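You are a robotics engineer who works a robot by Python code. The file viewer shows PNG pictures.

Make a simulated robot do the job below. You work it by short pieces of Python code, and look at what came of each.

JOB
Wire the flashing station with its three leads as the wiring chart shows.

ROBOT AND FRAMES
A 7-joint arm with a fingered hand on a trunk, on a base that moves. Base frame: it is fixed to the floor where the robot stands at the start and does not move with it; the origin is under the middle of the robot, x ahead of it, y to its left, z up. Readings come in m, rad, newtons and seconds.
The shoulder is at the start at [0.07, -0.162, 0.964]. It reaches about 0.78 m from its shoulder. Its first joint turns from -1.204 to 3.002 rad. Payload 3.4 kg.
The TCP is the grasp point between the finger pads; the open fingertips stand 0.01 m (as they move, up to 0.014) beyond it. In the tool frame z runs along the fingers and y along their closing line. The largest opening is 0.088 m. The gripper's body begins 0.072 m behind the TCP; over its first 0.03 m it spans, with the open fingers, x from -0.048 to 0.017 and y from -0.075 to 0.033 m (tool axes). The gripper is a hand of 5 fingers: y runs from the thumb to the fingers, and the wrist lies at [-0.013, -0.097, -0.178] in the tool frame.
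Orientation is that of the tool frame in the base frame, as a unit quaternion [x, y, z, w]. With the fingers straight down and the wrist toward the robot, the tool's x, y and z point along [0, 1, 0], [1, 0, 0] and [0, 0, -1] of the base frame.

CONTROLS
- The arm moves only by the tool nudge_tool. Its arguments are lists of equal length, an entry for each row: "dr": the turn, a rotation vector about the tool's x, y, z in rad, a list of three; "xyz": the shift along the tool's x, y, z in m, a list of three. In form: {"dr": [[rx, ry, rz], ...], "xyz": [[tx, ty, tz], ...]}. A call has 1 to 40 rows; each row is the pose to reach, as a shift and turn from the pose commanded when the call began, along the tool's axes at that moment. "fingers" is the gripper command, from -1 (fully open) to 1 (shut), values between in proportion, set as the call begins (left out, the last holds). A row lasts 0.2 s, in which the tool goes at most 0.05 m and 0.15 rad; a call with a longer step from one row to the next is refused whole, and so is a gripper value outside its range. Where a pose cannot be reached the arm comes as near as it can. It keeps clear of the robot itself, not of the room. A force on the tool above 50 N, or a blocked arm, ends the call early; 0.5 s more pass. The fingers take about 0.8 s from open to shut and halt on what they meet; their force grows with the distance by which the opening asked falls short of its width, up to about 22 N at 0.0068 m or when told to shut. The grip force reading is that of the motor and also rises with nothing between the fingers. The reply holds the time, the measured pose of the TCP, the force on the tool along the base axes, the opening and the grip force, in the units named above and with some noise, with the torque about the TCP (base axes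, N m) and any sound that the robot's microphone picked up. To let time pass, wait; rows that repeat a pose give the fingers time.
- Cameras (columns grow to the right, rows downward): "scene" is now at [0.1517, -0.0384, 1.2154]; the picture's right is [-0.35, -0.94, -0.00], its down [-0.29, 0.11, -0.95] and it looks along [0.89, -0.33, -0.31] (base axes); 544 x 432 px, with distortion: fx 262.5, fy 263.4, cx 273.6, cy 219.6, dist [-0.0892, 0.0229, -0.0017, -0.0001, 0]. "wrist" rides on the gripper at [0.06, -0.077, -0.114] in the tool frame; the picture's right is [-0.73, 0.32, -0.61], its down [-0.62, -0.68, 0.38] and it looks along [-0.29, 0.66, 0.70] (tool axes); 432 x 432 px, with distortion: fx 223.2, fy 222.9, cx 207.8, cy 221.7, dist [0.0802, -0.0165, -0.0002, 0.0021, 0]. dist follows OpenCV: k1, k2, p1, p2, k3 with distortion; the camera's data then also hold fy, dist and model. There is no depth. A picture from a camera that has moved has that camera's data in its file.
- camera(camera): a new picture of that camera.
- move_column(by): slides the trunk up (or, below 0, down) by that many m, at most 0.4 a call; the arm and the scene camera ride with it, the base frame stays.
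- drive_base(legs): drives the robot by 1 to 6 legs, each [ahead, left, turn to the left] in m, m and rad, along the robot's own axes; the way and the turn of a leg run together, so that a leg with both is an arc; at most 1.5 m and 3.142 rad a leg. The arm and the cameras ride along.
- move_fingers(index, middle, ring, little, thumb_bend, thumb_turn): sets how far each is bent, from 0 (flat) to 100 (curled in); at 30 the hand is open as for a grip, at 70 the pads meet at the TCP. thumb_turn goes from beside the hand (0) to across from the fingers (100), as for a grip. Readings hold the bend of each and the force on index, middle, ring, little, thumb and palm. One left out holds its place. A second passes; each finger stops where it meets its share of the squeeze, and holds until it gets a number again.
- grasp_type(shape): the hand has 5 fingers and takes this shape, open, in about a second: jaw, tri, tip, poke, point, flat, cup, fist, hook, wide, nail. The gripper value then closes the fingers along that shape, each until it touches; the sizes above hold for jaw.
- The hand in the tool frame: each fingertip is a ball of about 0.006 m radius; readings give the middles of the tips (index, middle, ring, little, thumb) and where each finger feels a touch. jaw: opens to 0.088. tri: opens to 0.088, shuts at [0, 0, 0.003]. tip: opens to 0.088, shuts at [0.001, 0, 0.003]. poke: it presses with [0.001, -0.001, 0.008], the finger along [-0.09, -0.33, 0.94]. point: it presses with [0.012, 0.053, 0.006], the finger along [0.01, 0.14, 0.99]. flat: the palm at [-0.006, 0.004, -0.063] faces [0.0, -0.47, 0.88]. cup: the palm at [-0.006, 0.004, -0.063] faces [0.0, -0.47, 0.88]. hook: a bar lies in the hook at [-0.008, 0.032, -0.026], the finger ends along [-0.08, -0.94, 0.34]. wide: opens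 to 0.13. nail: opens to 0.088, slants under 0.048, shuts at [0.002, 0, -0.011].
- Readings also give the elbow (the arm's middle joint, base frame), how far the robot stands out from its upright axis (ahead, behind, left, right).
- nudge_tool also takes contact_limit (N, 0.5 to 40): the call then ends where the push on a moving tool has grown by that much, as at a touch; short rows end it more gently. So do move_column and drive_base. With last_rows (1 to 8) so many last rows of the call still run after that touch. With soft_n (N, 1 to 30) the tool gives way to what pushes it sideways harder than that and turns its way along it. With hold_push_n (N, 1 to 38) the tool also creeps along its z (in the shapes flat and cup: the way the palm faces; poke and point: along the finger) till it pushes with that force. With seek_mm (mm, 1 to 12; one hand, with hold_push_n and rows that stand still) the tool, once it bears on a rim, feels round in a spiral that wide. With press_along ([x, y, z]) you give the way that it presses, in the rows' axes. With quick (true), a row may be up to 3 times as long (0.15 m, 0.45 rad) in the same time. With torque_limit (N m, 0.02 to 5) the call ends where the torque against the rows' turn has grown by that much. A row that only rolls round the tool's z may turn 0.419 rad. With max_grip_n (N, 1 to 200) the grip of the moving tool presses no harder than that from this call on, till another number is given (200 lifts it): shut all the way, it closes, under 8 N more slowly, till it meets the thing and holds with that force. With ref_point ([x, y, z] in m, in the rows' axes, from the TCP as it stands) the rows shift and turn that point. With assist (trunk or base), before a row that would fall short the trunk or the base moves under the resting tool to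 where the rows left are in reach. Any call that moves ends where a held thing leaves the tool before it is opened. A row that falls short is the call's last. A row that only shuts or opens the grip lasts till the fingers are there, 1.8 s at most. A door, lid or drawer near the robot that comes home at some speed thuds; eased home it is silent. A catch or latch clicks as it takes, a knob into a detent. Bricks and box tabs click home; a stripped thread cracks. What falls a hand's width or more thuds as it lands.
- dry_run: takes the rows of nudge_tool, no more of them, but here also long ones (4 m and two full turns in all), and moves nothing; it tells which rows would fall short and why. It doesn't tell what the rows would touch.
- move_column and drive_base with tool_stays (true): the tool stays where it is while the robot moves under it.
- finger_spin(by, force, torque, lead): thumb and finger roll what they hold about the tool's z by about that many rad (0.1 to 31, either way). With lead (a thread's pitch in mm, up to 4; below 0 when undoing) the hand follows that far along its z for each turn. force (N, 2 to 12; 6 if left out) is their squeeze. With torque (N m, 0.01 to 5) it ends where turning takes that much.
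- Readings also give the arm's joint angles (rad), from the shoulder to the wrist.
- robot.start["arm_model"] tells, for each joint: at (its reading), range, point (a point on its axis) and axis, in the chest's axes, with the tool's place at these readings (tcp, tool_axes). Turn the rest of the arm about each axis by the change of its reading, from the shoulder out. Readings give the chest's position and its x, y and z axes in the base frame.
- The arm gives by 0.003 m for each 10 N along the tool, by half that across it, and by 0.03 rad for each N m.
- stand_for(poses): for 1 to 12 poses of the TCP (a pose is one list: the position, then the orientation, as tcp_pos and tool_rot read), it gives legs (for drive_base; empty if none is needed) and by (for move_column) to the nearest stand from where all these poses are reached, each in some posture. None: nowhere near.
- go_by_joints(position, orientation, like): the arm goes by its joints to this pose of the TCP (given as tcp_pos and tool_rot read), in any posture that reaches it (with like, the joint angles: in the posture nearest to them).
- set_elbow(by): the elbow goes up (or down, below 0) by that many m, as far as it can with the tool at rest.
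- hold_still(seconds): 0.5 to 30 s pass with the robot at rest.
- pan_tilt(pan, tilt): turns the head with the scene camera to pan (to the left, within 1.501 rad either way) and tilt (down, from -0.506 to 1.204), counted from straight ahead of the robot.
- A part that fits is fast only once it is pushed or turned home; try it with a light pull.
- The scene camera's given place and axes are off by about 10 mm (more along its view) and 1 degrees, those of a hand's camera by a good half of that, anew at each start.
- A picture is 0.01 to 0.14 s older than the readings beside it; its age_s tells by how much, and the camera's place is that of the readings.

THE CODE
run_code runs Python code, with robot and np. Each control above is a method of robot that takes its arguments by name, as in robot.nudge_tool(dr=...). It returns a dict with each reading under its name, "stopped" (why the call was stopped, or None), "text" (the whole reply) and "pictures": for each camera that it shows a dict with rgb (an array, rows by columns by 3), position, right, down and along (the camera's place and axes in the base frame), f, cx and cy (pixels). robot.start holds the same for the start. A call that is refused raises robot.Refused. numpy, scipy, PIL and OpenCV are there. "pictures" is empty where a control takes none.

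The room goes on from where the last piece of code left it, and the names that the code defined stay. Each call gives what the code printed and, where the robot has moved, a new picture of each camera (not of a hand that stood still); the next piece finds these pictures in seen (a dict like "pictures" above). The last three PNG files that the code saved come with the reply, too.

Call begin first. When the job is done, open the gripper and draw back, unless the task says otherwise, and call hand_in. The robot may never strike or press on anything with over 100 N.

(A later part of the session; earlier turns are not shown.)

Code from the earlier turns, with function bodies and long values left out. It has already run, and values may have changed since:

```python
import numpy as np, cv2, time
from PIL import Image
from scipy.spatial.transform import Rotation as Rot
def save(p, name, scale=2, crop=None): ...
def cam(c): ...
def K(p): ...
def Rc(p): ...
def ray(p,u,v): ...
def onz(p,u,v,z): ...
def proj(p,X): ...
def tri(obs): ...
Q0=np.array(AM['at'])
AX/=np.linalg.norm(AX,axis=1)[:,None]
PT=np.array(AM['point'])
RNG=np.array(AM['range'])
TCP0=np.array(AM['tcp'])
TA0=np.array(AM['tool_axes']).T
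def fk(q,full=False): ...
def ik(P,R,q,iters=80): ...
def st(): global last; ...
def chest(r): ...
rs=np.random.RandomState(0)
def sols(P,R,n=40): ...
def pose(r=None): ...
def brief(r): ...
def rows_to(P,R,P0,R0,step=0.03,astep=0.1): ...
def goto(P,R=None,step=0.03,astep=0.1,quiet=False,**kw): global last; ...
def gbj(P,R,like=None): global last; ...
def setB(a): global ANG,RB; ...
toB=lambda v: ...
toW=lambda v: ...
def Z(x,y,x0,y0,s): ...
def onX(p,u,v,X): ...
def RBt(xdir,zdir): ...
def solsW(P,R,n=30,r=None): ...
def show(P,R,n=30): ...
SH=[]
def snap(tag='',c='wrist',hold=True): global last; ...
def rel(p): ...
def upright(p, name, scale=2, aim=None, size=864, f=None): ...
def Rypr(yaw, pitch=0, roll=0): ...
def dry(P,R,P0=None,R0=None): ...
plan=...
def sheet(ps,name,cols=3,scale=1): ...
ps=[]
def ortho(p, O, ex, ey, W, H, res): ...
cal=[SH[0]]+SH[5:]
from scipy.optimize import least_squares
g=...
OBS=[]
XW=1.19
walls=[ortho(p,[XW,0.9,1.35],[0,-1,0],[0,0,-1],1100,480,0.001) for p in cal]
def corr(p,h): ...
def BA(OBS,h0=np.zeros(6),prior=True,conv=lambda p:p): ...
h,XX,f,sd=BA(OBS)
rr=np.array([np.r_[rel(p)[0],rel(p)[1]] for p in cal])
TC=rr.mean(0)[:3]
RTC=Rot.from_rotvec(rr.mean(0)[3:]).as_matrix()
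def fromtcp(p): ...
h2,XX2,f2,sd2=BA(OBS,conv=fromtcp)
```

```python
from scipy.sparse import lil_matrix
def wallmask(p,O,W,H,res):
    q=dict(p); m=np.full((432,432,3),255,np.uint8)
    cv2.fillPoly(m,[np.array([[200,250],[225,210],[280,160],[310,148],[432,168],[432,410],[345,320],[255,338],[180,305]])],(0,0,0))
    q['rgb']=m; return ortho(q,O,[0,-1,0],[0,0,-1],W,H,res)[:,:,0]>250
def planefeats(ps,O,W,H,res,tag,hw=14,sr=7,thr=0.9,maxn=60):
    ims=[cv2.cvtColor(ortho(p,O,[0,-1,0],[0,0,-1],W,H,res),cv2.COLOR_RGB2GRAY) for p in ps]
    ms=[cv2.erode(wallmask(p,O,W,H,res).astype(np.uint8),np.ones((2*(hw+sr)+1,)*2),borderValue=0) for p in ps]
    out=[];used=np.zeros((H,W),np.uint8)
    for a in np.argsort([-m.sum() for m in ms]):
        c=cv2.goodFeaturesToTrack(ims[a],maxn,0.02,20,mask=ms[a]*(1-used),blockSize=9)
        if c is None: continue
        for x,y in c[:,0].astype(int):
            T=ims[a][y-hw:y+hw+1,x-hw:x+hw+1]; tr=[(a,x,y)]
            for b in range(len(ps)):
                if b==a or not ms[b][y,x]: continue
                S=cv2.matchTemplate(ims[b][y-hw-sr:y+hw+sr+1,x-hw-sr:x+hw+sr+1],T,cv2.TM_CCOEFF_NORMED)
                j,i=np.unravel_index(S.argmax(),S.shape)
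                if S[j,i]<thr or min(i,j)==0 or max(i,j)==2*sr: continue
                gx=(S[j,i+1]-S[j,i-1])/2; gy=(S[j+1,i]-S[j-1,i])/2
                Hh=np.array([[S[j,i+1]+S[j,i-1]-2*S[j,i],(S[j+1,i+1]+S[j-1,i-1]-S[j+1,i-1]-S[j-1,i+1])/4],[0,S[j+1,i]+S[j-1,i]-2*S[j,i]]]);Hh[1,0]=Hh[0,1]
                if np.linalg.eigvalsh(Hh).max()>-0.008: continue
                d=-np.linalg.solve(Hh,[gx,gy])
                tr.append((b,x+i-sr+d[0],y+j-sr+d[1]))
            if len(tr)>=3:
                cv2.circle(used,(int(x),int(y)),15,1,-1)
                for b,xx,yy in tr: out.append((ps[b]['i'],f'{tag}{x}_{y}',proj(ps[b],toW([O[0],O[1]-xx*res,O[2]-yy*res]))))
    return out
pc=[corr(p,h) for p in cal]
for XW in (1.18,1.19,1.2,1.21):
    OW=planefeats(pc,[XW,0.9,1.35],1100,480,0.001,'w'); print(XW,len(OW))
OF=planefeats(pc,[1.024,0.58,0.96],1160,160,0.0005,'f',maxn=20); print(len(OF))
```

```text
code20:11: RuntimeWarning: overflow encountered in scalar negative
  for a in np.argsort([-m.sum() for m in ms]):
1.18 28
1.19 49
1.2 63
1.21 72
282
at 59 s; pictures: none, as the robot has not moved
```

```python
OW=planefeats(pc,[1.21,0.9,1.35],1100,480,0.001,'w',thr=0.85,sr=9); print(len(OW))
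ALL=OBS+OW+OF
def BA2(OBS,h0,sp=0.0008,sa=0.002,conv=lambda p:p,spx=0.25):
    names=sorted({o[1] for o in OBS},key=str); ix={n:i for i,n in enumerate(names)}
    X0=np.array([tri([(corr(conv(SH[i]),h0),*uv) for i,m,uv in OBS if m==n])[0] for n in names])
    by={}
    for i,n,uv in OBS: by.setdefault(i,[]).append((ix[n],uv))
    by={i:(conv(SH[i]),np.array([a for a,b in v]),np.array([b for a,b in v])) for i,v in by.items()}
    N=len(by)
    def dev(p,e):
        q=dict(p); P=pose(p['r'])[0]; Re=Rot.from_rotvec(e[3:]).as_matrix()
        q['position']=P+e[:3]+Re@(p['position']-P); q['right'],q['down'],q['along']=(Re@Rc(p)).T; return q
    def res(x):
        h=x[:6]; E=x[6:6+6*N].reshape(-1,6); X=x[6+6*N:].reshape(-1,3); out=[]
        for e,(i,(p,idx,uv)) in zip(E,by.items()): out.append((np.atleast_2d(proj(corr(dev(p,e),h),X[idx]))-uv).ravel()/spx)
        out.append((E/np.array([sp]*3+[sa]*3)).ravel()); out.append(h[:3]/0.008); out.append(h[3:]/0.01)
        return np.concatenate(out)
    s=least_squares(res,np.r_[h0,np.zeros(6*N),X0.ravel()],loss='soft_l1',f_scale=1.5,x_scale=0.001,max_nfev=25)
    C=np.linalg.inv(s.jac.T@s.jac)
    return s.x[:6],dict(zip(by,s.x[6:6+6*N].reshape(-1,6))),dict(zip(names,s.x[6+6*N:].reshape(-1,3))),s,np.sqrt(np.diag(C))
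for conv in (lambda p:p, fromtcp):
    t=time.time()
    hh,E,XX,s,sd=BA2(ALL,h,conv=conv)
    print(hh,sd[:6],s.cost,np.median(np.abs(s.fun))*0.25,time.time()-t)
    print(np.array(list(E.values()))*1000)
    for n in ['cd','pc','ph','dd','dp','v12','v4']: print(n,toB(XX[n]))
```

```text
73
[-0.0022  0.0017  0.0126  0.0017  0.0115  0.0065] [0.0008 0.0008 0.0013 0.0018 0.0018 0.0023] 103.58952975348689 0.03736035114754088 9.810631275177002
[[-0.9519 -0.3564 -0.5799 -0.2355  1.723  -1.2501]
 [ 0.6538 -0.2248  0.3493  1.253   0.0347  0.05  ]
 [-0.2011 -0.672  -0.1066 -0.2786  1.7881  0.4389]
 [-0.3625 -0.1458 -0.4803 -0.8733  0.9188  0.4855]
 [-0.2917  0.7366 -0.1181  0.1597 -0.4509  0.8958]
 [ 0.2549  0.3711 -0.0969 -0.093  -0.754   0.8892]
 [ 0.1997 -0.2889  0.6818  0.363  -1.0516 -0.6396]
 [ 0.0435  1.2285  0.256   0.1961 -0.6347 -0.4189]
 [ 0.463  -1.1174 -0.2599 -0.2516 -1.3973 -0.6059]
 [ 0.0789  0.6209  0.3816  0.3174 -0.093  -0.5778]]
cd [1.0201 0.4707 0.9064]
pc [1.0207 0.3831 0.9067]
ph [1.0215 0.3192 0.9067]
dd [1.0231 0.2372 0.9065]
dp [1.0242 0.1771 0.9064]
v12 [1.0256 0.093  0.9062]
v4 [1.0265 0.0328 0.9063]
[-0.0034  0.0005  0.0103  0.0029  0.011   0.0065] [0.0008 0.0009 0.0012 0.0018 0.0018 0.0023] 105.08812940074255 0.037788097041683955 10.16194224357605
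[[ 0.0187 -0.0523  0.4912 -1.1195 -0.0651  2.1613]
 [-0.3381 -0.0844  0.4563 -0.0929 -0.2347 -0.2262]
 [ 0.8587 -0.19   -0.6458  1.858   0.5001 -0.5003]
 [-0.6461  0.1744  0.0287 -0.4835 -0.4631 -0.4846]
 [ 0.9157 -0.2957  0.4371  2.3765 -0.9881  0.5292]
 [-0.3665  0.2766 -0.8593 -1.0615  0.2131  0.5604]
 [ 0.1773  0.3585 -0.1893  0.5604  0.5039 -0.6728]
 [ 0.3609 -1.042  -0.6563 -1.448   0.2586 -0.3847]
 [-1.0761 -0.1838  0.2101 -0.0661  0.4145 -0.2324]
 [ 0.0801  1.0592  0.5537 -0.0389 -0.3546 -0.7817]]
cd [1.0175 0.4724 0.9086]
pc [1.0188 0.3856 0.9085]
ph [1.0201 0.3219 0.9083]
dd [1.0219 0.24   0.9079]
dp [1.0231 0.1799 0.9077]
v12 [1.0247 0.0957 0.9075]
v4 [1.0258 0.0354 0.9074]
at 59 s; pictures: none, as the robot has not moved
```

```python
def avgp(p):
    a=fromtcp(p); q=dict(p); q['position']=(a['position']+np.array(p['position']))/2
    R=Rot.from_matrix(np.array([Rc(a),Rc(p)])).mean().as_matrix(); q['right'],q['down'],q['along']=R.T; return q
HH,E,XX,s,sd=BA2(ALL,h,conv=avgp,sp=0.0006,sa=0.0015)
print(HH,sd[:6]); print(np.array(list(E.values())).std(0)*1000)
PORT={n:XX[n] for n in ['cd','pc','ph','dd','dp','v12','v4']}
d=PORT['pc']-PORT['v4']; a=np.arctan2(d[1],d[0])-np.pi/2; print(np.degrees(a)); setB(a)
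for n in PORT: print(n,toB(PORT[n]))
TCc=TC+RTC@HH[:3]; RTCc=RTC@Rot.from_rotvec(HH[3:]).as_matrix(); print(TCc)
def good(p): return corr(avgp(p),HH)
def toolcam(p):
    q=dict(p); q['position']=TCc; q['right'],q['down'],q['along']=RTCc.T; return q
def toolpose(p):
    g=good(p); R=Rc(g)@RTCc.T; return g['position']-R@TCc,R
def mark(p,pts,name,crop,s=6,rad=None):
    x0,y0,x1,y1=crop
    im=cv2.resize(np.asarray(p['rgb']).astype(np.uint8)[y0:y1,x0:x1],None,fx=s,fy=s,interpolation=cv2.INTER_CUBIC)
    for k,X in enumerate(pts):
        u,v=proj(p,X); c=(int(round((u-x0+.5)*s-.5)),int(round((v-y0+.5)*s-.5)))
        cv2.drawMarker(im,c,(255,255,0),cv2.MARKER_CROSS,8,1)
        if rad: cv2.circle(im,c,int(rad*p['f']/np.linalg.norm(X-p['position'])*s),(0,255,0),1)
    if name: Image.fromarray(im).save(name+'.png')
    return im
p=cal[-1]; ft=np.array(p['r']['fingertips'])
mark(toolcam(p),[ft[0],ft[4],np.zeros(3)],'a',(160,215,270,325),8,0.006)
```

```text
[-0.0028  0.001   0.0116  0.0023  0.0112  0.0067] [0.0006 0.0007 0.0009 0.0015 0.0014 0.0018]
[0.2875 0.3775 0.2863 0.6026 0.5126 0.4427]
-43.947399133285955
cd [1.0273 0.4526 0.9077]
pc [1.0266 0.3655 0.9078]
ph [1.0265 0.3017 0.9076]
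dd [1.0267 0.2198 0.9073]
dp [1.0267 0.1597 0.9071]
v12 [1.0267 0.0755 0.907 ]
v4 [1.0266 0.0153 0.9069]
[ 0.0562 -0.0711 -0.1028]
at 59 s; pictures: a.png
```

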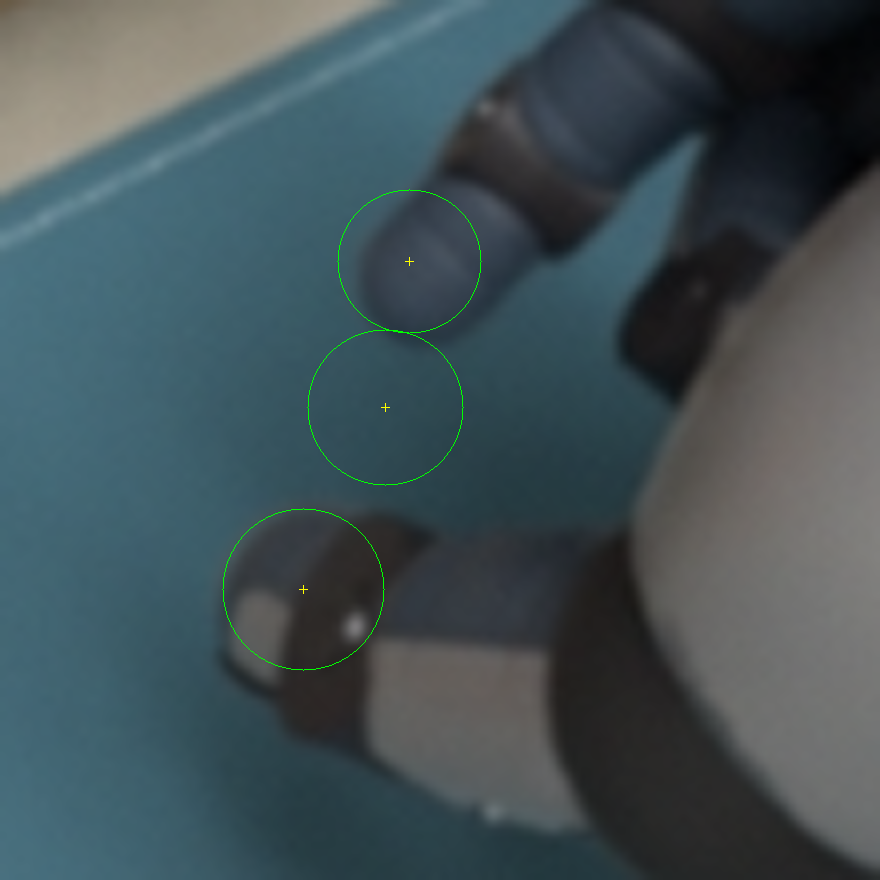

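```python
def top(p,x0,x1,y0,y1,res,z=0.862,grid=0.1,name=None):
    W=int((y1-y0)/res);H=int((x1-x0)/res)
    im=ortho(p,[x1,y1,z],[0,-1,0],[-1,0,0],W,H,res).copy()
    if grid:
        for X in np.arange(np.ceil(x0/grid)*grid,x1,grid):
            v=int(round((x1-X)/res)); cv2.putText(im,f'{X:.2f}',(2,v+4),0,0.4,(255,255,0),1)
            for Y in np.arange(np.ceil(y0/grid)*grid,y1,grid):
                cv2.drawMarker(im,(int(round((y1-Y)/res)),v),(255,255,0),cv2.MARKER_CROSS,5,1)
        for Y in np.arange(np.ceil(y0/grid)*grid,y1,grid):
            cv2.putText(im,f'{Y:.2f}',(int((y1-Y)/res)-14,12),0,0.4,(255,255,0),1)
    if name: Image.fromarray(im).save(name+'.png')
    return im
last=robot.pan_tilt(pan=0.9,tilt=0.85)
pC=snap('over','scene')
top(pC,0.0,1.25,-0.1,1.25,0.00125,name='a')
print(toB(last['chest position']))
```

```text
[0.2894 0.2177 1.27  ]
at 61 s; pictures: scene, wrist, a.png
```

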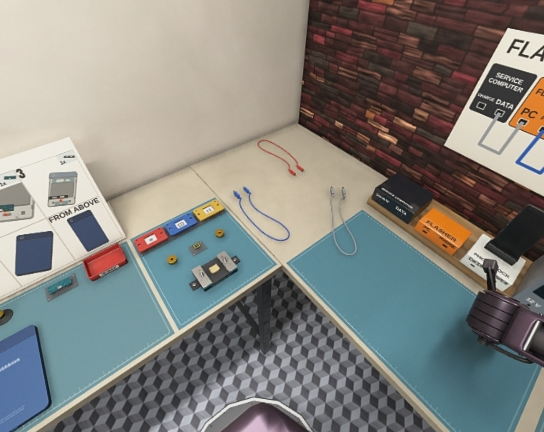

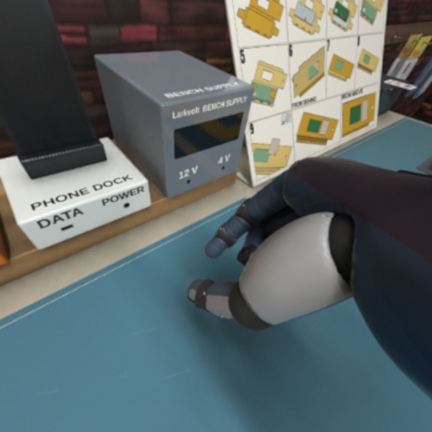

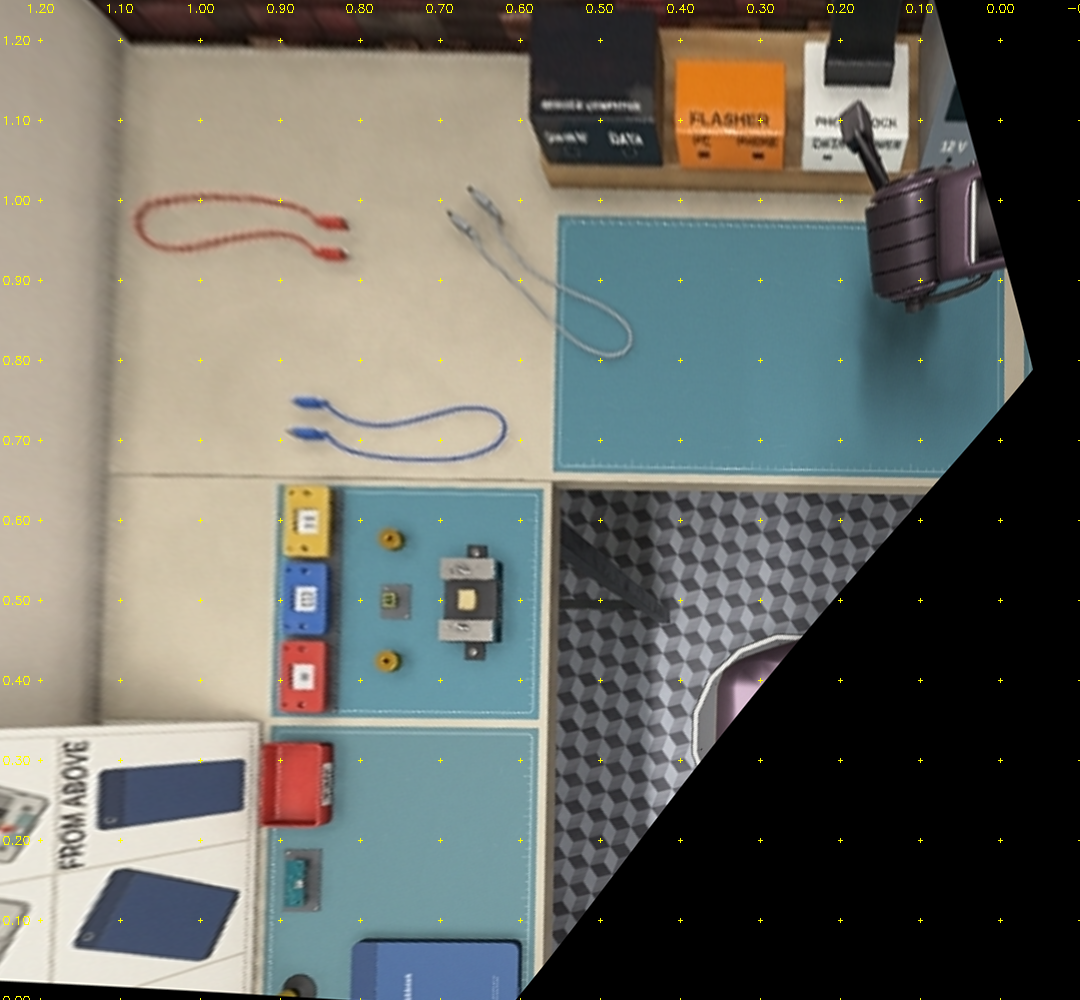

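```python
SK=np.array([[[0,-a[2],a[1]],[a[2],0,-a[0]],[-a[1],a[0],0]] for a in AX]); SK2=SK@SK
def bfk(Q):
    n=len(Q);R=np.tile(np.eye(3),(n,1,1));t=np.zeros((n,3));pts=np.zeros((n,7,3));axs=np.zeros((n,7,3))
    for i in range(7):
        pts[:,i]=R@PT[i]+t; axs[:,i]=R@AX[i]
        a=(Q[:,i]-Q0[i])[:,None,None]; Ri=np.eye(3)+np.sin(a)*SK[i]+(1-np.cos(a))*SK2[i]
        t=np.einsum('nij,nj->ni',R,PT[i]-Ri@PT[i])+t; R=R@Ri
    return R@TCP0+t,R@TA0,pts,axs
def bik(P,R,Q,iters=50):
    for it in range(iters):
        p,Rq,pts,axs=bfk(Q)
        e=np.c_[P-p,0.3*Rot.from_matrix(R@Rq.transpose(0,2,1)).as_rotvec()]
        J=np.concatenate([np.cross(axs,p[:,None]-pts),0.3*axs],2).transpose(0,2,1)
        Ji=J.transpose(0,2,1)@np.linalg.inv(J@J.transpose(0,2,1)+1e-4*np.eye(6))
        g=np.exp(-(Q-RNG[:,0])/0.2)-np.exp(-(RNG[:,1]-Q)/0.2)
        dq=np.einsum('nij,nj->ni',Ji,e)
        if it<iters-8: dq+=0.3*np.einsum('nij,nj->ni',np.eye(7)-Ji@J,g)
        m=np.abs(dq).max(1,keepdims=True); dq*=np.minimum(1,0.4/np.maximum(m,1e-9))
        Q=np.clip(Q+dq,RNG[:,0],RNG[:,1])
    ok=np.linalg.norm(e,axis=1)<1e-3
    marg=np.minimum(Q-RNG[:,0],RNG[:,1]-Q); marg[:,3]=np.minimum(marg[:,3],Q[:,3]-0.35)
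    return Q,np.where(ok,marg.min(1),-1),pts
def best(stands,poses,n=8):
    Ps=[];Rs=[]
    for (bx,by,hd,cz) in stands:
        cR=RB@Rot.from_euler('z',hd,degrees=True).as_matrix(); cp=toW([bx,by,cz])
        for P,a in poses:
            Ps.append(cR.T@(toW(P)-cp)); Rs.append(cR.T@Rypr(*a))
    Ps=np.repeat(Ps,n,0);Rs=np.repeat(Rs,n,0)
    Q=np.array([1.2,0.6,-1.3,1.4,-1.5,0.8,-1.0])+rs.randn(len(Ps),7)*np.array([.5,.4,.7,.3,.9,.4,1.0]); Q=np.clip(Q,RNG[:,0],RNG[:,1])
    Q,m,pts=bik(Ps,Rs,Q)
    m=m.reshape(len(stands),len(poses),n); Q=Q.reshape(len(stands),len(poses),n,7)
    k=m.argmax(2)
    return m.max(2),np.take_along_axis(Q,k[:,:,None,None],2)[:,:,0]
th=30
poses=[([1.0,y,0.907],(0,th)) for y in (0.453,0.365,0.30,0.22,0.16,0.015)]+[([0.97,0.67,0.867],(35,th)),([0.73,0.865,0.867],(90,th)),([0.95,0.835,0.867],(90,0)),([0.95,0.835,0.867],(-90,th))]
stands=[(0.36,0.27,hd,cz) for hd in (0,30,60,90,120) for cz in (1.1,1.25,1.35,1.44)]
t=time.time(); M,QQ=best(stands,poses); print(time.time()-t)
for s_,m in zip(stands,M): print(s_,np.round(m,2))
```

```text
1.3581478595733643
(0.36, 0.27, 0, 1.1) [-1.   -1.   -1.    0.04  0.08  0.13 -1.   -1.   -1.   -1.  ]
(0.36, 0.27, 0, 1.25) [-1.   -1.   -1.    0.08  0.12  0.22 -1.   -1.   -1.   -1.  ]
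(0.36, 0.27, 0, 1.35) [-1.   -1.   -1.   -1.   -1.    0.34 -1.   -1.   -1.   -1.  ]
(0.36, 0.27, 0, 1.44) [-1. -1. -1. -1. -1. -1. -1. -1. -1. -1.]
(0.36, 0.27, 30, 1.1) [-1.   -1.   -1.   -1.   -1.    0.29 -1.   -1.   -1.   -1.  ]
(0.36, 0.27, 30, 1.25) [-1.    0.01  0.04  0.05  0.1   0.14 -1.   -1.   -1.   -1.  ]
(0.36, 0.27, 30, 1.35) [-1.   -1.    0.12  0.15  0.27  0.34 -1.   -1.   -1.   -1.  ]
(0.36, 0.27, 30, 1.44) [-1.   -1.   -1.   -1.    0.23  0.31 -1.   -1.   -1.   -1.  ]
(0.36, 0.27, 60, 1.1) [-1.   -1.    0.21  0.4   0.52  0.6   0.04  0.31 -1.   -1.  ]
(0.36, 0.27, 60, 1.25) [-1.   -1.    0.28  0.24  0.49  0.49 -1.   -1.   -1.   -1.  ]
(0.36, 0.27, 60, 1.35) [ 0.25  0.32  0.16  0.21  0.29  0.46 -1.   -1.   -1.   -1.  ]
(0.36, 0.27, 60, 1.44) [-1.   -0.07  0.34  0.57  0.51  0.43 -1.   -1.   -1.   -1.  ]
(0.36, 0.27, 90, 1.1) [ 0.31  0.32  0.64  0.45  0.37  0.19 -1.    0.17 -1.   -1.  ]
(0.36, 0.27, 90, 1.25) [-1.    0.32  0.53  0.59  0.65  0.58  0.57  0.35 -1.   -1.  ]
(0.36, 0.27, 90, 1.35) [ 0.45  0.38  0.54  0.75  0.73  0.33 -1.    0.37 -1.   -1.  ]
(0.36, 0.27, 90, 1.44) [-1.    0.36  0.49  0.52  0.46 -1.   -1.   -1.   -1.   -1.  ]
(0.36, 0.27, 120, 1.1) [ 0.47  0.66  0.51  0.48  0.59  0.3   0.5   0.35  0.09 -1.  ]
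(0.36, 0.27, 120, 1.25) [ 0.56  0.57  0.61  0.5   0.4   0.13  0.59  0.28 -1.   -1.  ]
(0.36, 0.27, 120, 1.35) [ 0.49  0.64  0.64  0.58  0.38 -1.   -0.04  0.59 -1.   -1.  ]
(0.36, 0.27, 120, 1.44) [-1. -1. -1. -1. -1. -1. -1. -1. -1. -1.]
at 61 s; pictures: none, as the robot has not moved
```

```python
def basepose():
    x,y,hd=last['robot x, y, heading']; b=toB([x,y,0]); return b[0],b[1],np.degrees(hd-ANG)
def drive_to(bx,by,hd,**kw):
    global last
    x,y,h0=basepose(); c,s_=np.cos(np.radians(h0)),np.sin(np.radians(h0)); dx,dy=bx-x,by-y
    legs=[]
    if np.hypot(dx,dy)>0.004: legs.append([float(c*dx+s_*dy),float(-s_*dx+c*dy),0.])
    if abs(hd-h0)>1: legs.append([0.,0.,float(np.radians(hd-h0))])
    last=robot.drive_base(legs=legs,**kw); brief(last); print('base',np.round(basepose(),3),last['stands out'],last['chest position'])
goto(toW([0.80,0.25,1.03]),Rypr(60,20,0))
drive_to(0.31,0.235,90,tool_stays=True)
last=robot.pan_tilt(pan=-0.8,tilt=0.75)
```

```text
time_s: 63.0 | tcp_pos: [0.748, -0.3765, 1.0291] | tool_rot: [0.975, 0.139, 0.171, -0.021] | contact_force: [-0.3, -0.4, 0.3] | ft_torque: [0.05, 0.0, -0.01] | opening: 0.0174 | grip_force: 0.3 | finger forces: [0.0, 0.0, 0.0, 0.0, 0.0, 0.0] | joint angles: [1.813, 0.195, -2.147, 1.908, -2.269, 1.237, -0.545] | stopped: None
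   >> joints allow a turn about the tool's z of: [6.283, -2.618]
time_s: 68.3 | tcp_pos: [0.7453, -0.3799, 1.0283] | tool_rot: [0.975, 0.133, 0.175, -0.022] | contact_force: [0.1, -0.3, -0.9] | ft_torque: [0.01, 0.01, -0.01] | opening: 0.0174 | grip_force: 0.0 | finger forces: [0.0, 0.0, 0.0, 0.1, 0.0, 0.0] | joint angles: [2.014, 0.831, -2.471, 2.391, -2.423, 1.412, -0.286] | stopped: None
   >> cut short: leg 2
base [ 0.314  0.236 26.873] [0.46, 0.261, 0.261, 0.454] [0.3881, -0.0483, 1.2687]
at 70 s; pictures: scene, wrist
```

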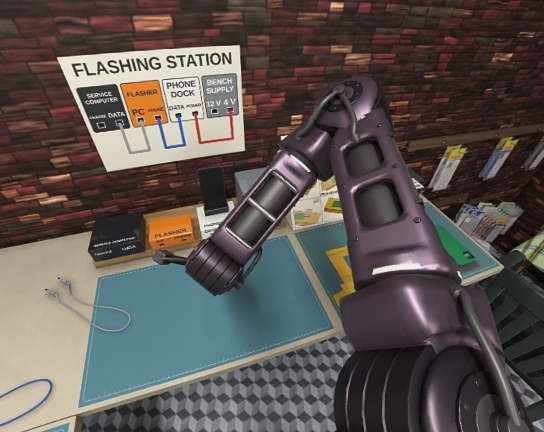

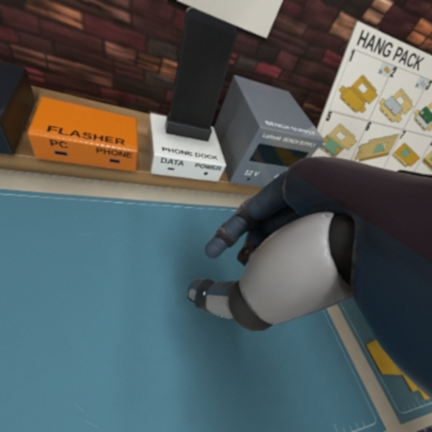

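```python
drive_to(0.314,0.236,90)
drive_to(0.36,0.27,90)
last=robot.pan_tilt(pan=-0.8,tilt=0.75)
print(toB(last['tcp_pos']))
poses=[([0.93,0.64,0.93],(90,10,10)),([0.70,0.83,0.92],(90,20,0)),([0.88,0.78,0.93],(110,20,20)),([0.88,0.78,0.93],(110,30,25)),([0.93,0.835,0.867],(90,30,25)),([0.93,0.835,0.867],(90,30,10))]
b=basepose()
stands=[(b[0],b[1],hd,cz) for hd in (90,110) for cz in (1.1,1.2,1.27)]
M,QQ=best(stands,poses,24)
for s_,m in zip(stands,M): print(np.round(s_,2),np.round(m,2))
print(QQ[2])
```

```text
time_s: 73.5 | tcp_pos: [0.8466, 0.1244, 1.0294] | tool_rot: [0.76, 0.625, 0.136, -0.11] | contact_force: [-0.6, -0.1, 0.3] | ft_torque: [-0.01, -0.01, 0.02] | opening: 0.0174 | grip_force: 0.0 | finger forces: [0.1, 0.0, 0.0, 0.1, 0.0, 0.0] | joint angles: [2.014, 0.829, -2.471, 2.389, -2.423, 1.412, -0.286] | stopped: None
base [ 0.313  0.235 90.185] [0.46, 0.261, 0.261, 0.453] [0.3901, -0.048, 1.2696]
time_s: 75.2 | tcp_pos: [0.9032, 0.1168, 1.0291] | tool_rot: [0.759, 0.627, 0.138, -0.111] | contact_force: [-0.3, -0.1, -0.5] | ft_torque: [-0.02, -0.02, 0.02] | opening: 0.0174 | grip_force: 0.1 | finger forces: [0.1, 0.0, 0.1, 0.0, 0.1, 0.1] | joint angles: [2.014, 0.829, -2.471, 2.391, -2.423, 1.414, -0.284] | stopped: None
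base [ 0.362  0.269 90.414] [0.46, 0.261, 0.261, 0.452] [0.4473, -0.0555, 1.2683]
[0.5688 0.7105 1.0291]
[ 0.36  0.27 90.    1.1 ] [0.4  0.06 0.37 0.36 0.46 0.5 ]
[ 0.36  0.27 90.    1.2 ] [0.27 0.12 0.37 0.23 0.48 0.59]
[ 0.36  0.27 90.    1.27] [ 0.42  0.19  0.29  0.33 -1.    0.19]
[  0.36   0.27 110.     1.1 ] [0.5  0.25 0.63 0.06 0.58 0.42]
[  0.36   0.27 110.     1.2 ] [ 0.56 -1.    0.52 -1.    0.7   0.39]
[  0.36   0.27 110.     1.27] [ 0.29  0.15 -1.    0.56  0.31  0.45]
[[ 1.2356  0.0141  1.886   1.6653 -0.678  -0.5758 -0.4657]
 [ 1.544   0.73   -2.2407  1.4464 -2.237   1.2258 -0.3727]
 [ 0.8253 -0.111   1.3339  1.4578 -0.4507 -0.6066 -0.0258]
 [ 0.5969 -0.0725  1.1074  1.4737 -0.3359 -0.5512  0.3324]
 [ 0.9678  0.4733 -2.1363  0.0899 -2.3302  0.7316 -0.549 ]
 [ 1.0455  0.2794  1.8037  0.5441 -2.088  -0.2406  1.5081]]
at 76 s; pictures: scene, wrist
```

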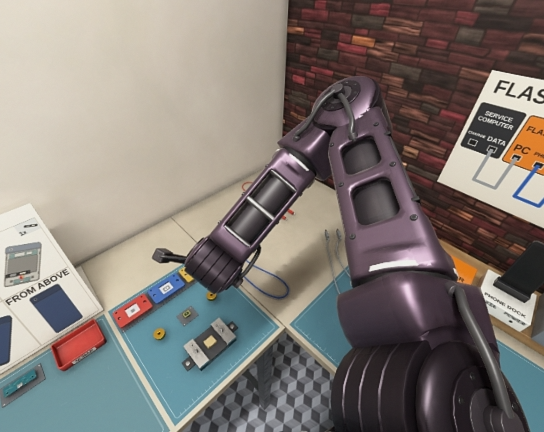

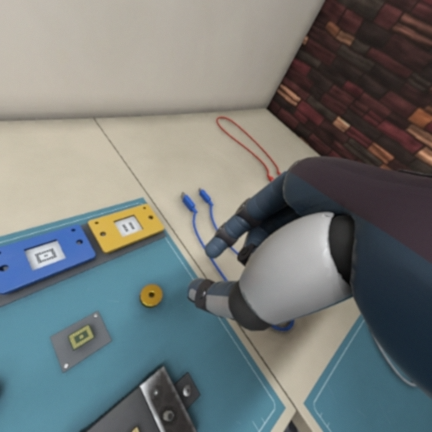

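```python
goto(toW([0.71,0.80,0.96]),Rypr(105,20,0)); b1=snap('blue')
goto(toW([0.73,0.83,0.905]),Rypr(100,25,0)); b2=snap('blue')
sheet([top(good(b),0.66,0.80,0.79,0.93,0.00025,0.866,0.02) for b in (b1,b2)],'a',2)
```

```text
time_s: 78.1 | tcp_pos: [1.0668, 0.0822, 0.9579] | tool_rot: [0.849, 0.499, 0.148, -0.087] | contact_force: [0.1, 0.4, 0.0] | ft_torque: [-0.02, -0.01, 0.04] | opening: 0.0174 | grip_force: 0.0 | finger forces: [0.0, 0.0, 0.0, 0.1, 0.1, 0.0] | joint angles: [1.676, 0.974, -2.272, 1.758, -2.421, 1.185, -0.529] | stopped: None
   >> joints allow a turn about the tool's z of: [6.109, -0.524]
time_s: 79.6 | tcp_pos: [1.1021, 0.092, 0.9067] | tool_rot: [0.861, 0.459, 0.193, -0.103] | contact_force: [0.6, -0.8, 0.4] | ft_torque: [0.0, 0.02, 0.02] | opening: 0.0174 | grip_force: 0.0 | finger forces: [0.0, 0.0, 0.0, 0.0, 0.0, 0.1] | joint angles: [1.438, 0.89, -2.164, 1.489, -2.525, 1.061, -0.403] | stopped: None
   >> joints allow a turn about the tool's z of: [1.745, -0.349]
at 80 s; pictures: scene, wrist, a.png
```

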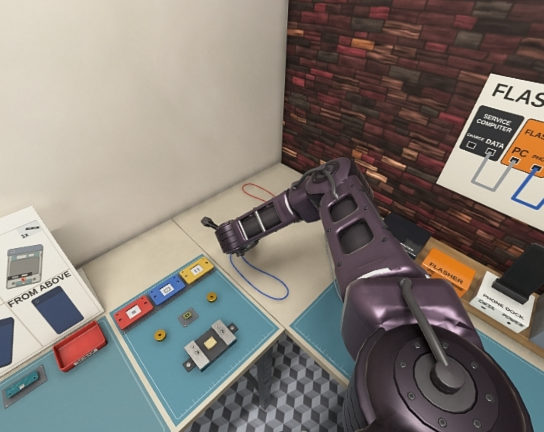

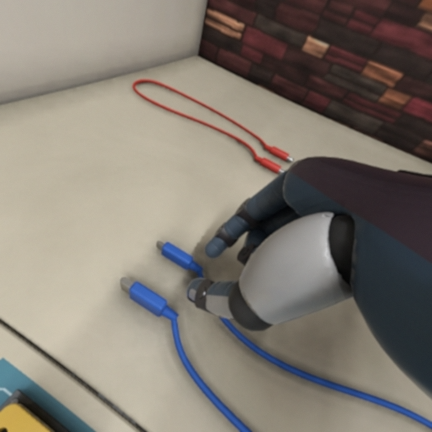

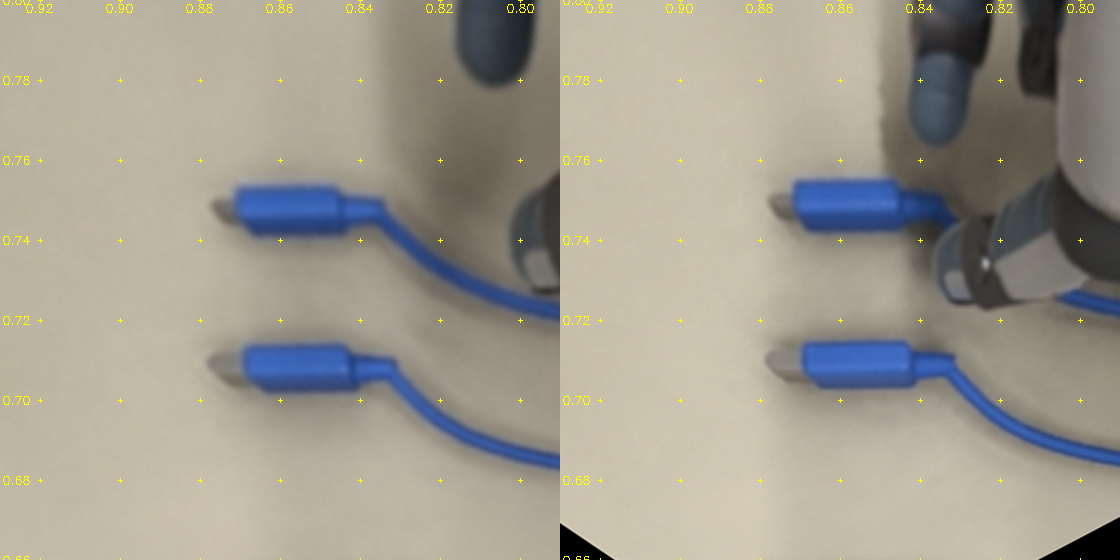

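```python
save(b2,'a',9,(105,225,215,330))
save(b2,'b',12,(240,130,310,185))
```

```text
at 80 s; pictures: a.png, b.png
```

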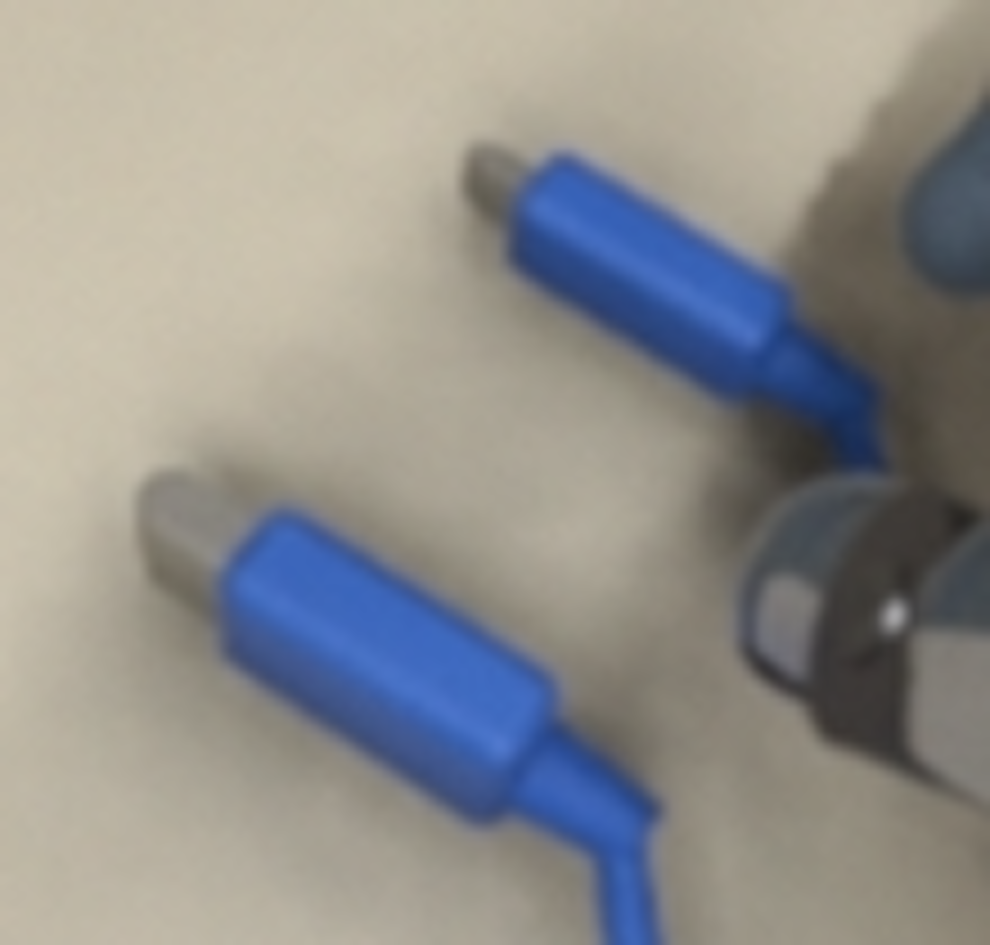

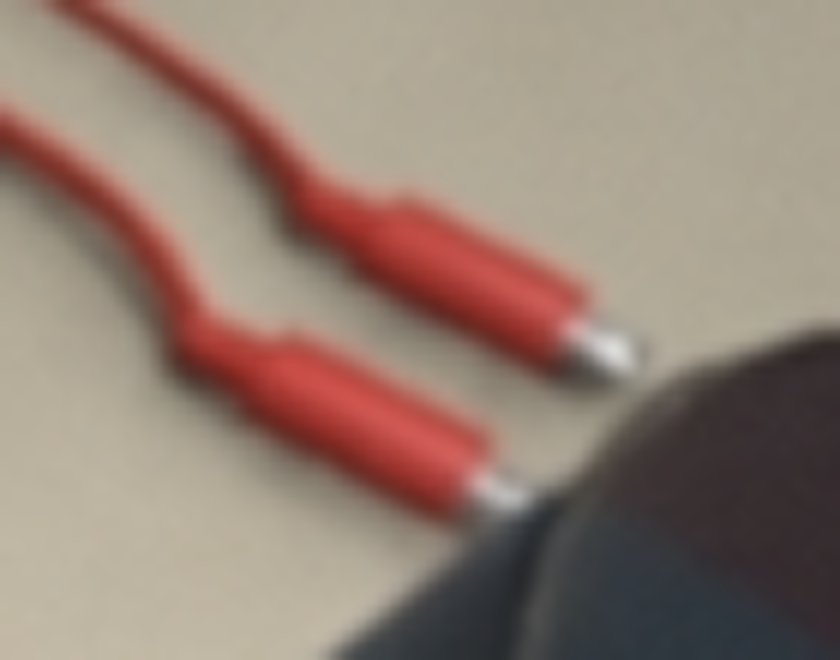

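```python
goto(toW([0.775,0.80,0.91]),Rypr(100,25,0)); b3=snap('blue')
goto(toW([0.77,0.80,0.92]),Rypr(150,20,10)); b4=snap('blue')
goto(toW([0.72,0.80,0.92]),Rypr(150,25,10)); b5=snap('blue')
for b in (b3,b4,b5): print(toB(good(b)['position']))
sheet([upright(good(b),None,aim=toW([0.73,0.855,0.868]),size=(560,560),f=1100) for b in (b2,b3,b4,b5)],'a',2)
```

```text
time_s: 81.0 | tcp_pos: [1.1134, 0.0371, 0.9112] | tool_rot: [0.861, 0.461, 0.19, -0.104] | contact_force: [0.2, -0.4, 0.5] | ft_torque: [-0.01, 0.01, 0.0] | opening: 0.0174 | grip_force: 0.0 | finger forces: [0.0, 0.1, 0.0, 0.0, 0.0, 0.0] | joint angles: [1.457, 1.044, -2.183, 1.562, -2.583, 1.002, -0.445] | stopped: None
   >> joints allow a turn about the tool's z of: [1.92, -0.175]
time_s: 83.7 | tcp_pos: [1.1089, 0.0416, 0.9187] | tool_rot: [0.605, 0.773, 0.173, -0.083] | contact_force: [0.3, 0.4, 0.4] | ft_torque: [-0.01, 0.04, -0.01] | opening: 0.0174 | grip_force: 0.1 | finger forces: [0.0, 0.0, 0.0, 0.0, 0.1, 0.1] | joint angles: [0.97, 1.264, -1.552, 1.55, -2.875, 0.482, -1.234] | stopped: None
   >> joints allow a turn about the tool's z of: [2.269, -1.571]
time_s: 85.2 | tcp_pos: [1.0737, 0.0765, 0.9218] | tool_rot: [0.6, 0.767, 0.196, -0.118] | contact_force: [0.7, -0.2, -0.2] | ft_torque: [0.01, -0.02, 0.0] | opening: 0.0174 | grip_force: 0.0 | finger forces: [0.0, 0.0, 0.1, 0.0, 0.0, 0.0] | joint angles: [0.541, 1.201, -1.002, 1.667, -2.864, 0.588, -1.368] | stopped: None
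   >> joints allow a turn about the tool's z of: [2.443, -1.92]
[0.7049 0.7936 1.0287]
[0.7044 0.7341 1.0226]
[0.664  0.7306 1.0261]
at 86 s; pictures: scene, wrist, a.png
```

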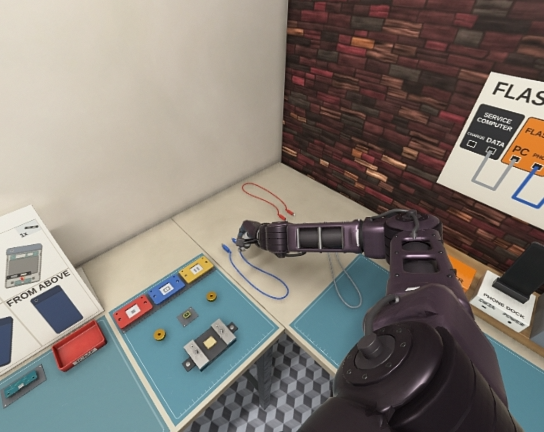

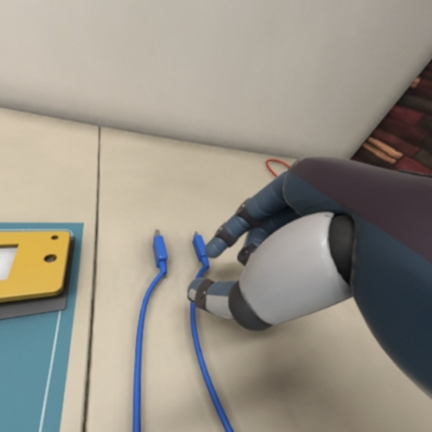

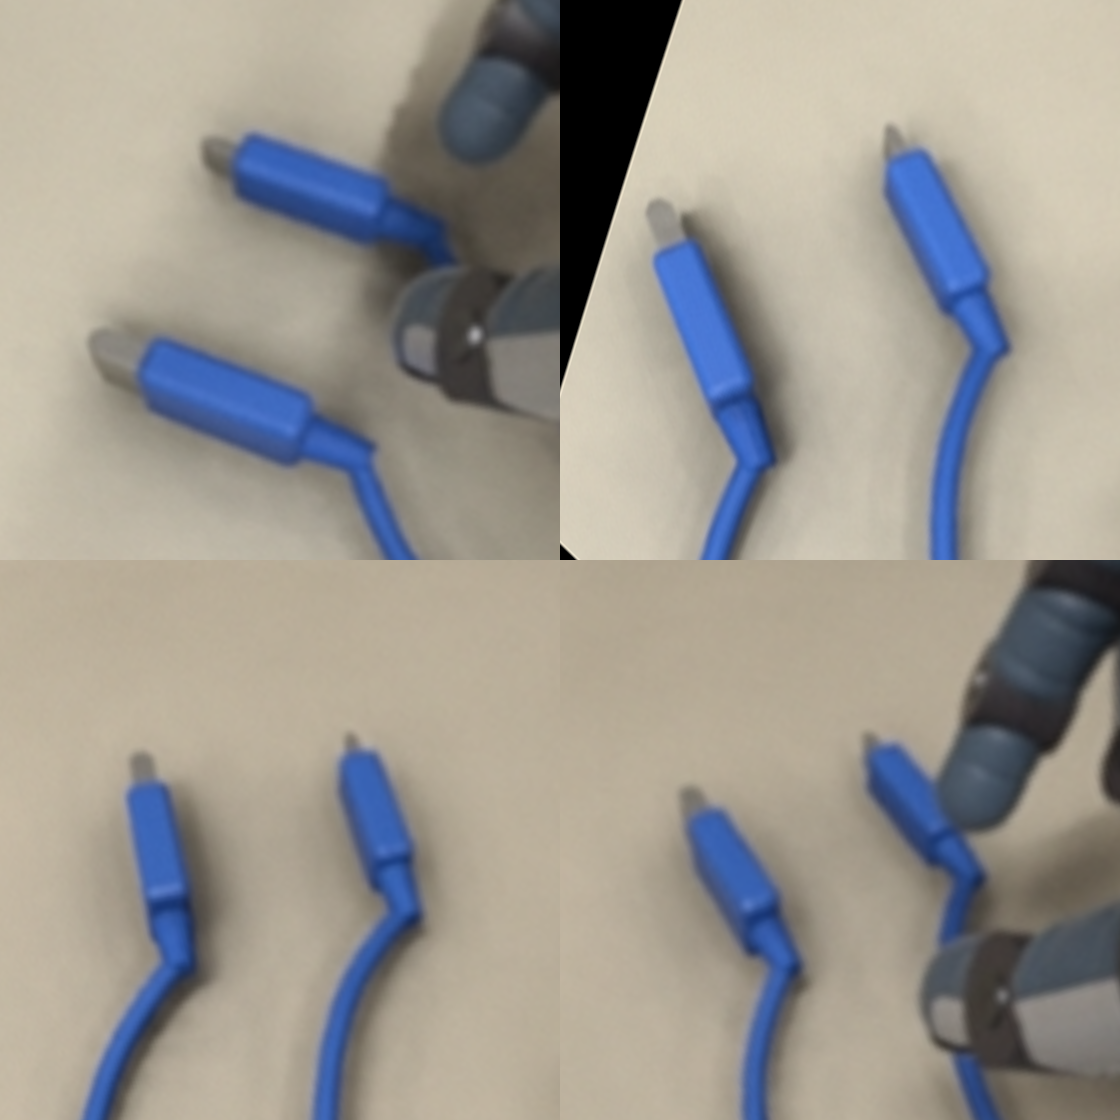

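```python
goto(toW([0.80,0.72,0.96]),Rypr(100,20,0))
goto(toW([0.92,0.66,0.92]),Rypr(70,20,0)); g1=snap('grey')
goto(toW([0.94,0.60,0.92]),Rypr(70,30,0)); g2=snap('grey')
goto(toW([0.90,0.62,0.92]),Rypr(110,20,10)); g3=snap('grey')
for b in (g1,g2,g3): print(toB(good(b)['position']))
sheet([upright(good(b),None,aim=toW([0.975,0.655,0.868]),size=(560,560),f=1100) for b in (g1,g2,g3)]+[top(good(g2),0.90,1.04,0.58,0.72,0.00025,0.868,0.02)],'a',2)
```

```text
time_s: 88.0 | tcp_pos: [1.076, -0.0363, 0.9576] | tool_rot: [0.871, 0.46, 0.154, -0.082] | contact_force: [0.2, 0.0, 0.1] | ft_torque: [0.03, -0.01, -0.01] | opening: 0.0174 | grip_force: 0.0 | finger forces: [0.0, 0.1, 0.0, 0.1, 0.0, 0.0] | joint angles: [0.45, 1.326, -0.812, 1.899, -2.648, 1.333, -0.913] | stopped: None
   >> joints allow a turn about the tool's z of: [0.175, -0.349]
time_s: 90.6 | tcp_pos: [1.1214, -0.1631, 0.92] | tool_rot: [0.959, 0.223, 0.167, -0.041] | contact_force: [-0.5, -1.2, -0.8] | ft_torque: [0.0, 0.0, 0.0] | opening: 0.0174 | grip_force: 0.1 | finger forces: [0.1, 0.0, 0.1, 0.1, 0.0, 0.0] | joint angles: [0.351, 1.358, -0.803, 1.581, -2.541, 1.314, -0.663] | stopped: None
   >> joints allow a turn about the tool's z of: [1.745, -0.524]
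time_s: 92.0 | tcp_pos: [1.0937, -0.2186, 0.9199] | tool_rot: [0.94, 0.219, 0.257, -0.057] | contact_force: [-0.3, -0.1, 0.1] | ft_torque: [0.02, -0.01, -0.02] | opening: 0.0174 | grip_force: 0.1 | finger forces: [0.1, 0.1, 0.0, 0.1, 0.1, 0.1] | joint angles: [0.103, 1.593, -0.92, 1.77, -2.728, 1.07, -0.143] | stopped: None
   >> joints allow a turn about the tool's z of: [5.411, 0.0]
time_s: 93.8 | tcp_pos: [1.0879, -0.2016, 0.9214] | tool_rot: [0.908, 0.35, 0.225, -0.045] | contact_force: [0.4, 0.2, 0.5] | ft_torque: [0.03, -0.01, -0.01] | opening: 0.0174 | grip_force: 0.1 | finger forces: [0.0, 0.1, 0.0, 0.1, 0.0, 0.0] | joint angles: [-0.11, 1.653, -0.764, 1.831, -2.847, 0.99, -0.257] | stopped: None
   >> out of reach, approached as far as the arm can: row 4 (row 4: joint 5 at its end (1 is at the shoulder); short by 0.006 m and 0.105 rad)
   >> joints allow a turn about the tool's z of: [5.76, 0.0]
[0.8599 0.7019 1.036 ]
[0.8711 0.623  1.0365]
[0.8442 0.621  1.0323]
at 94 s; pictures: scene, wrist, a.png
```

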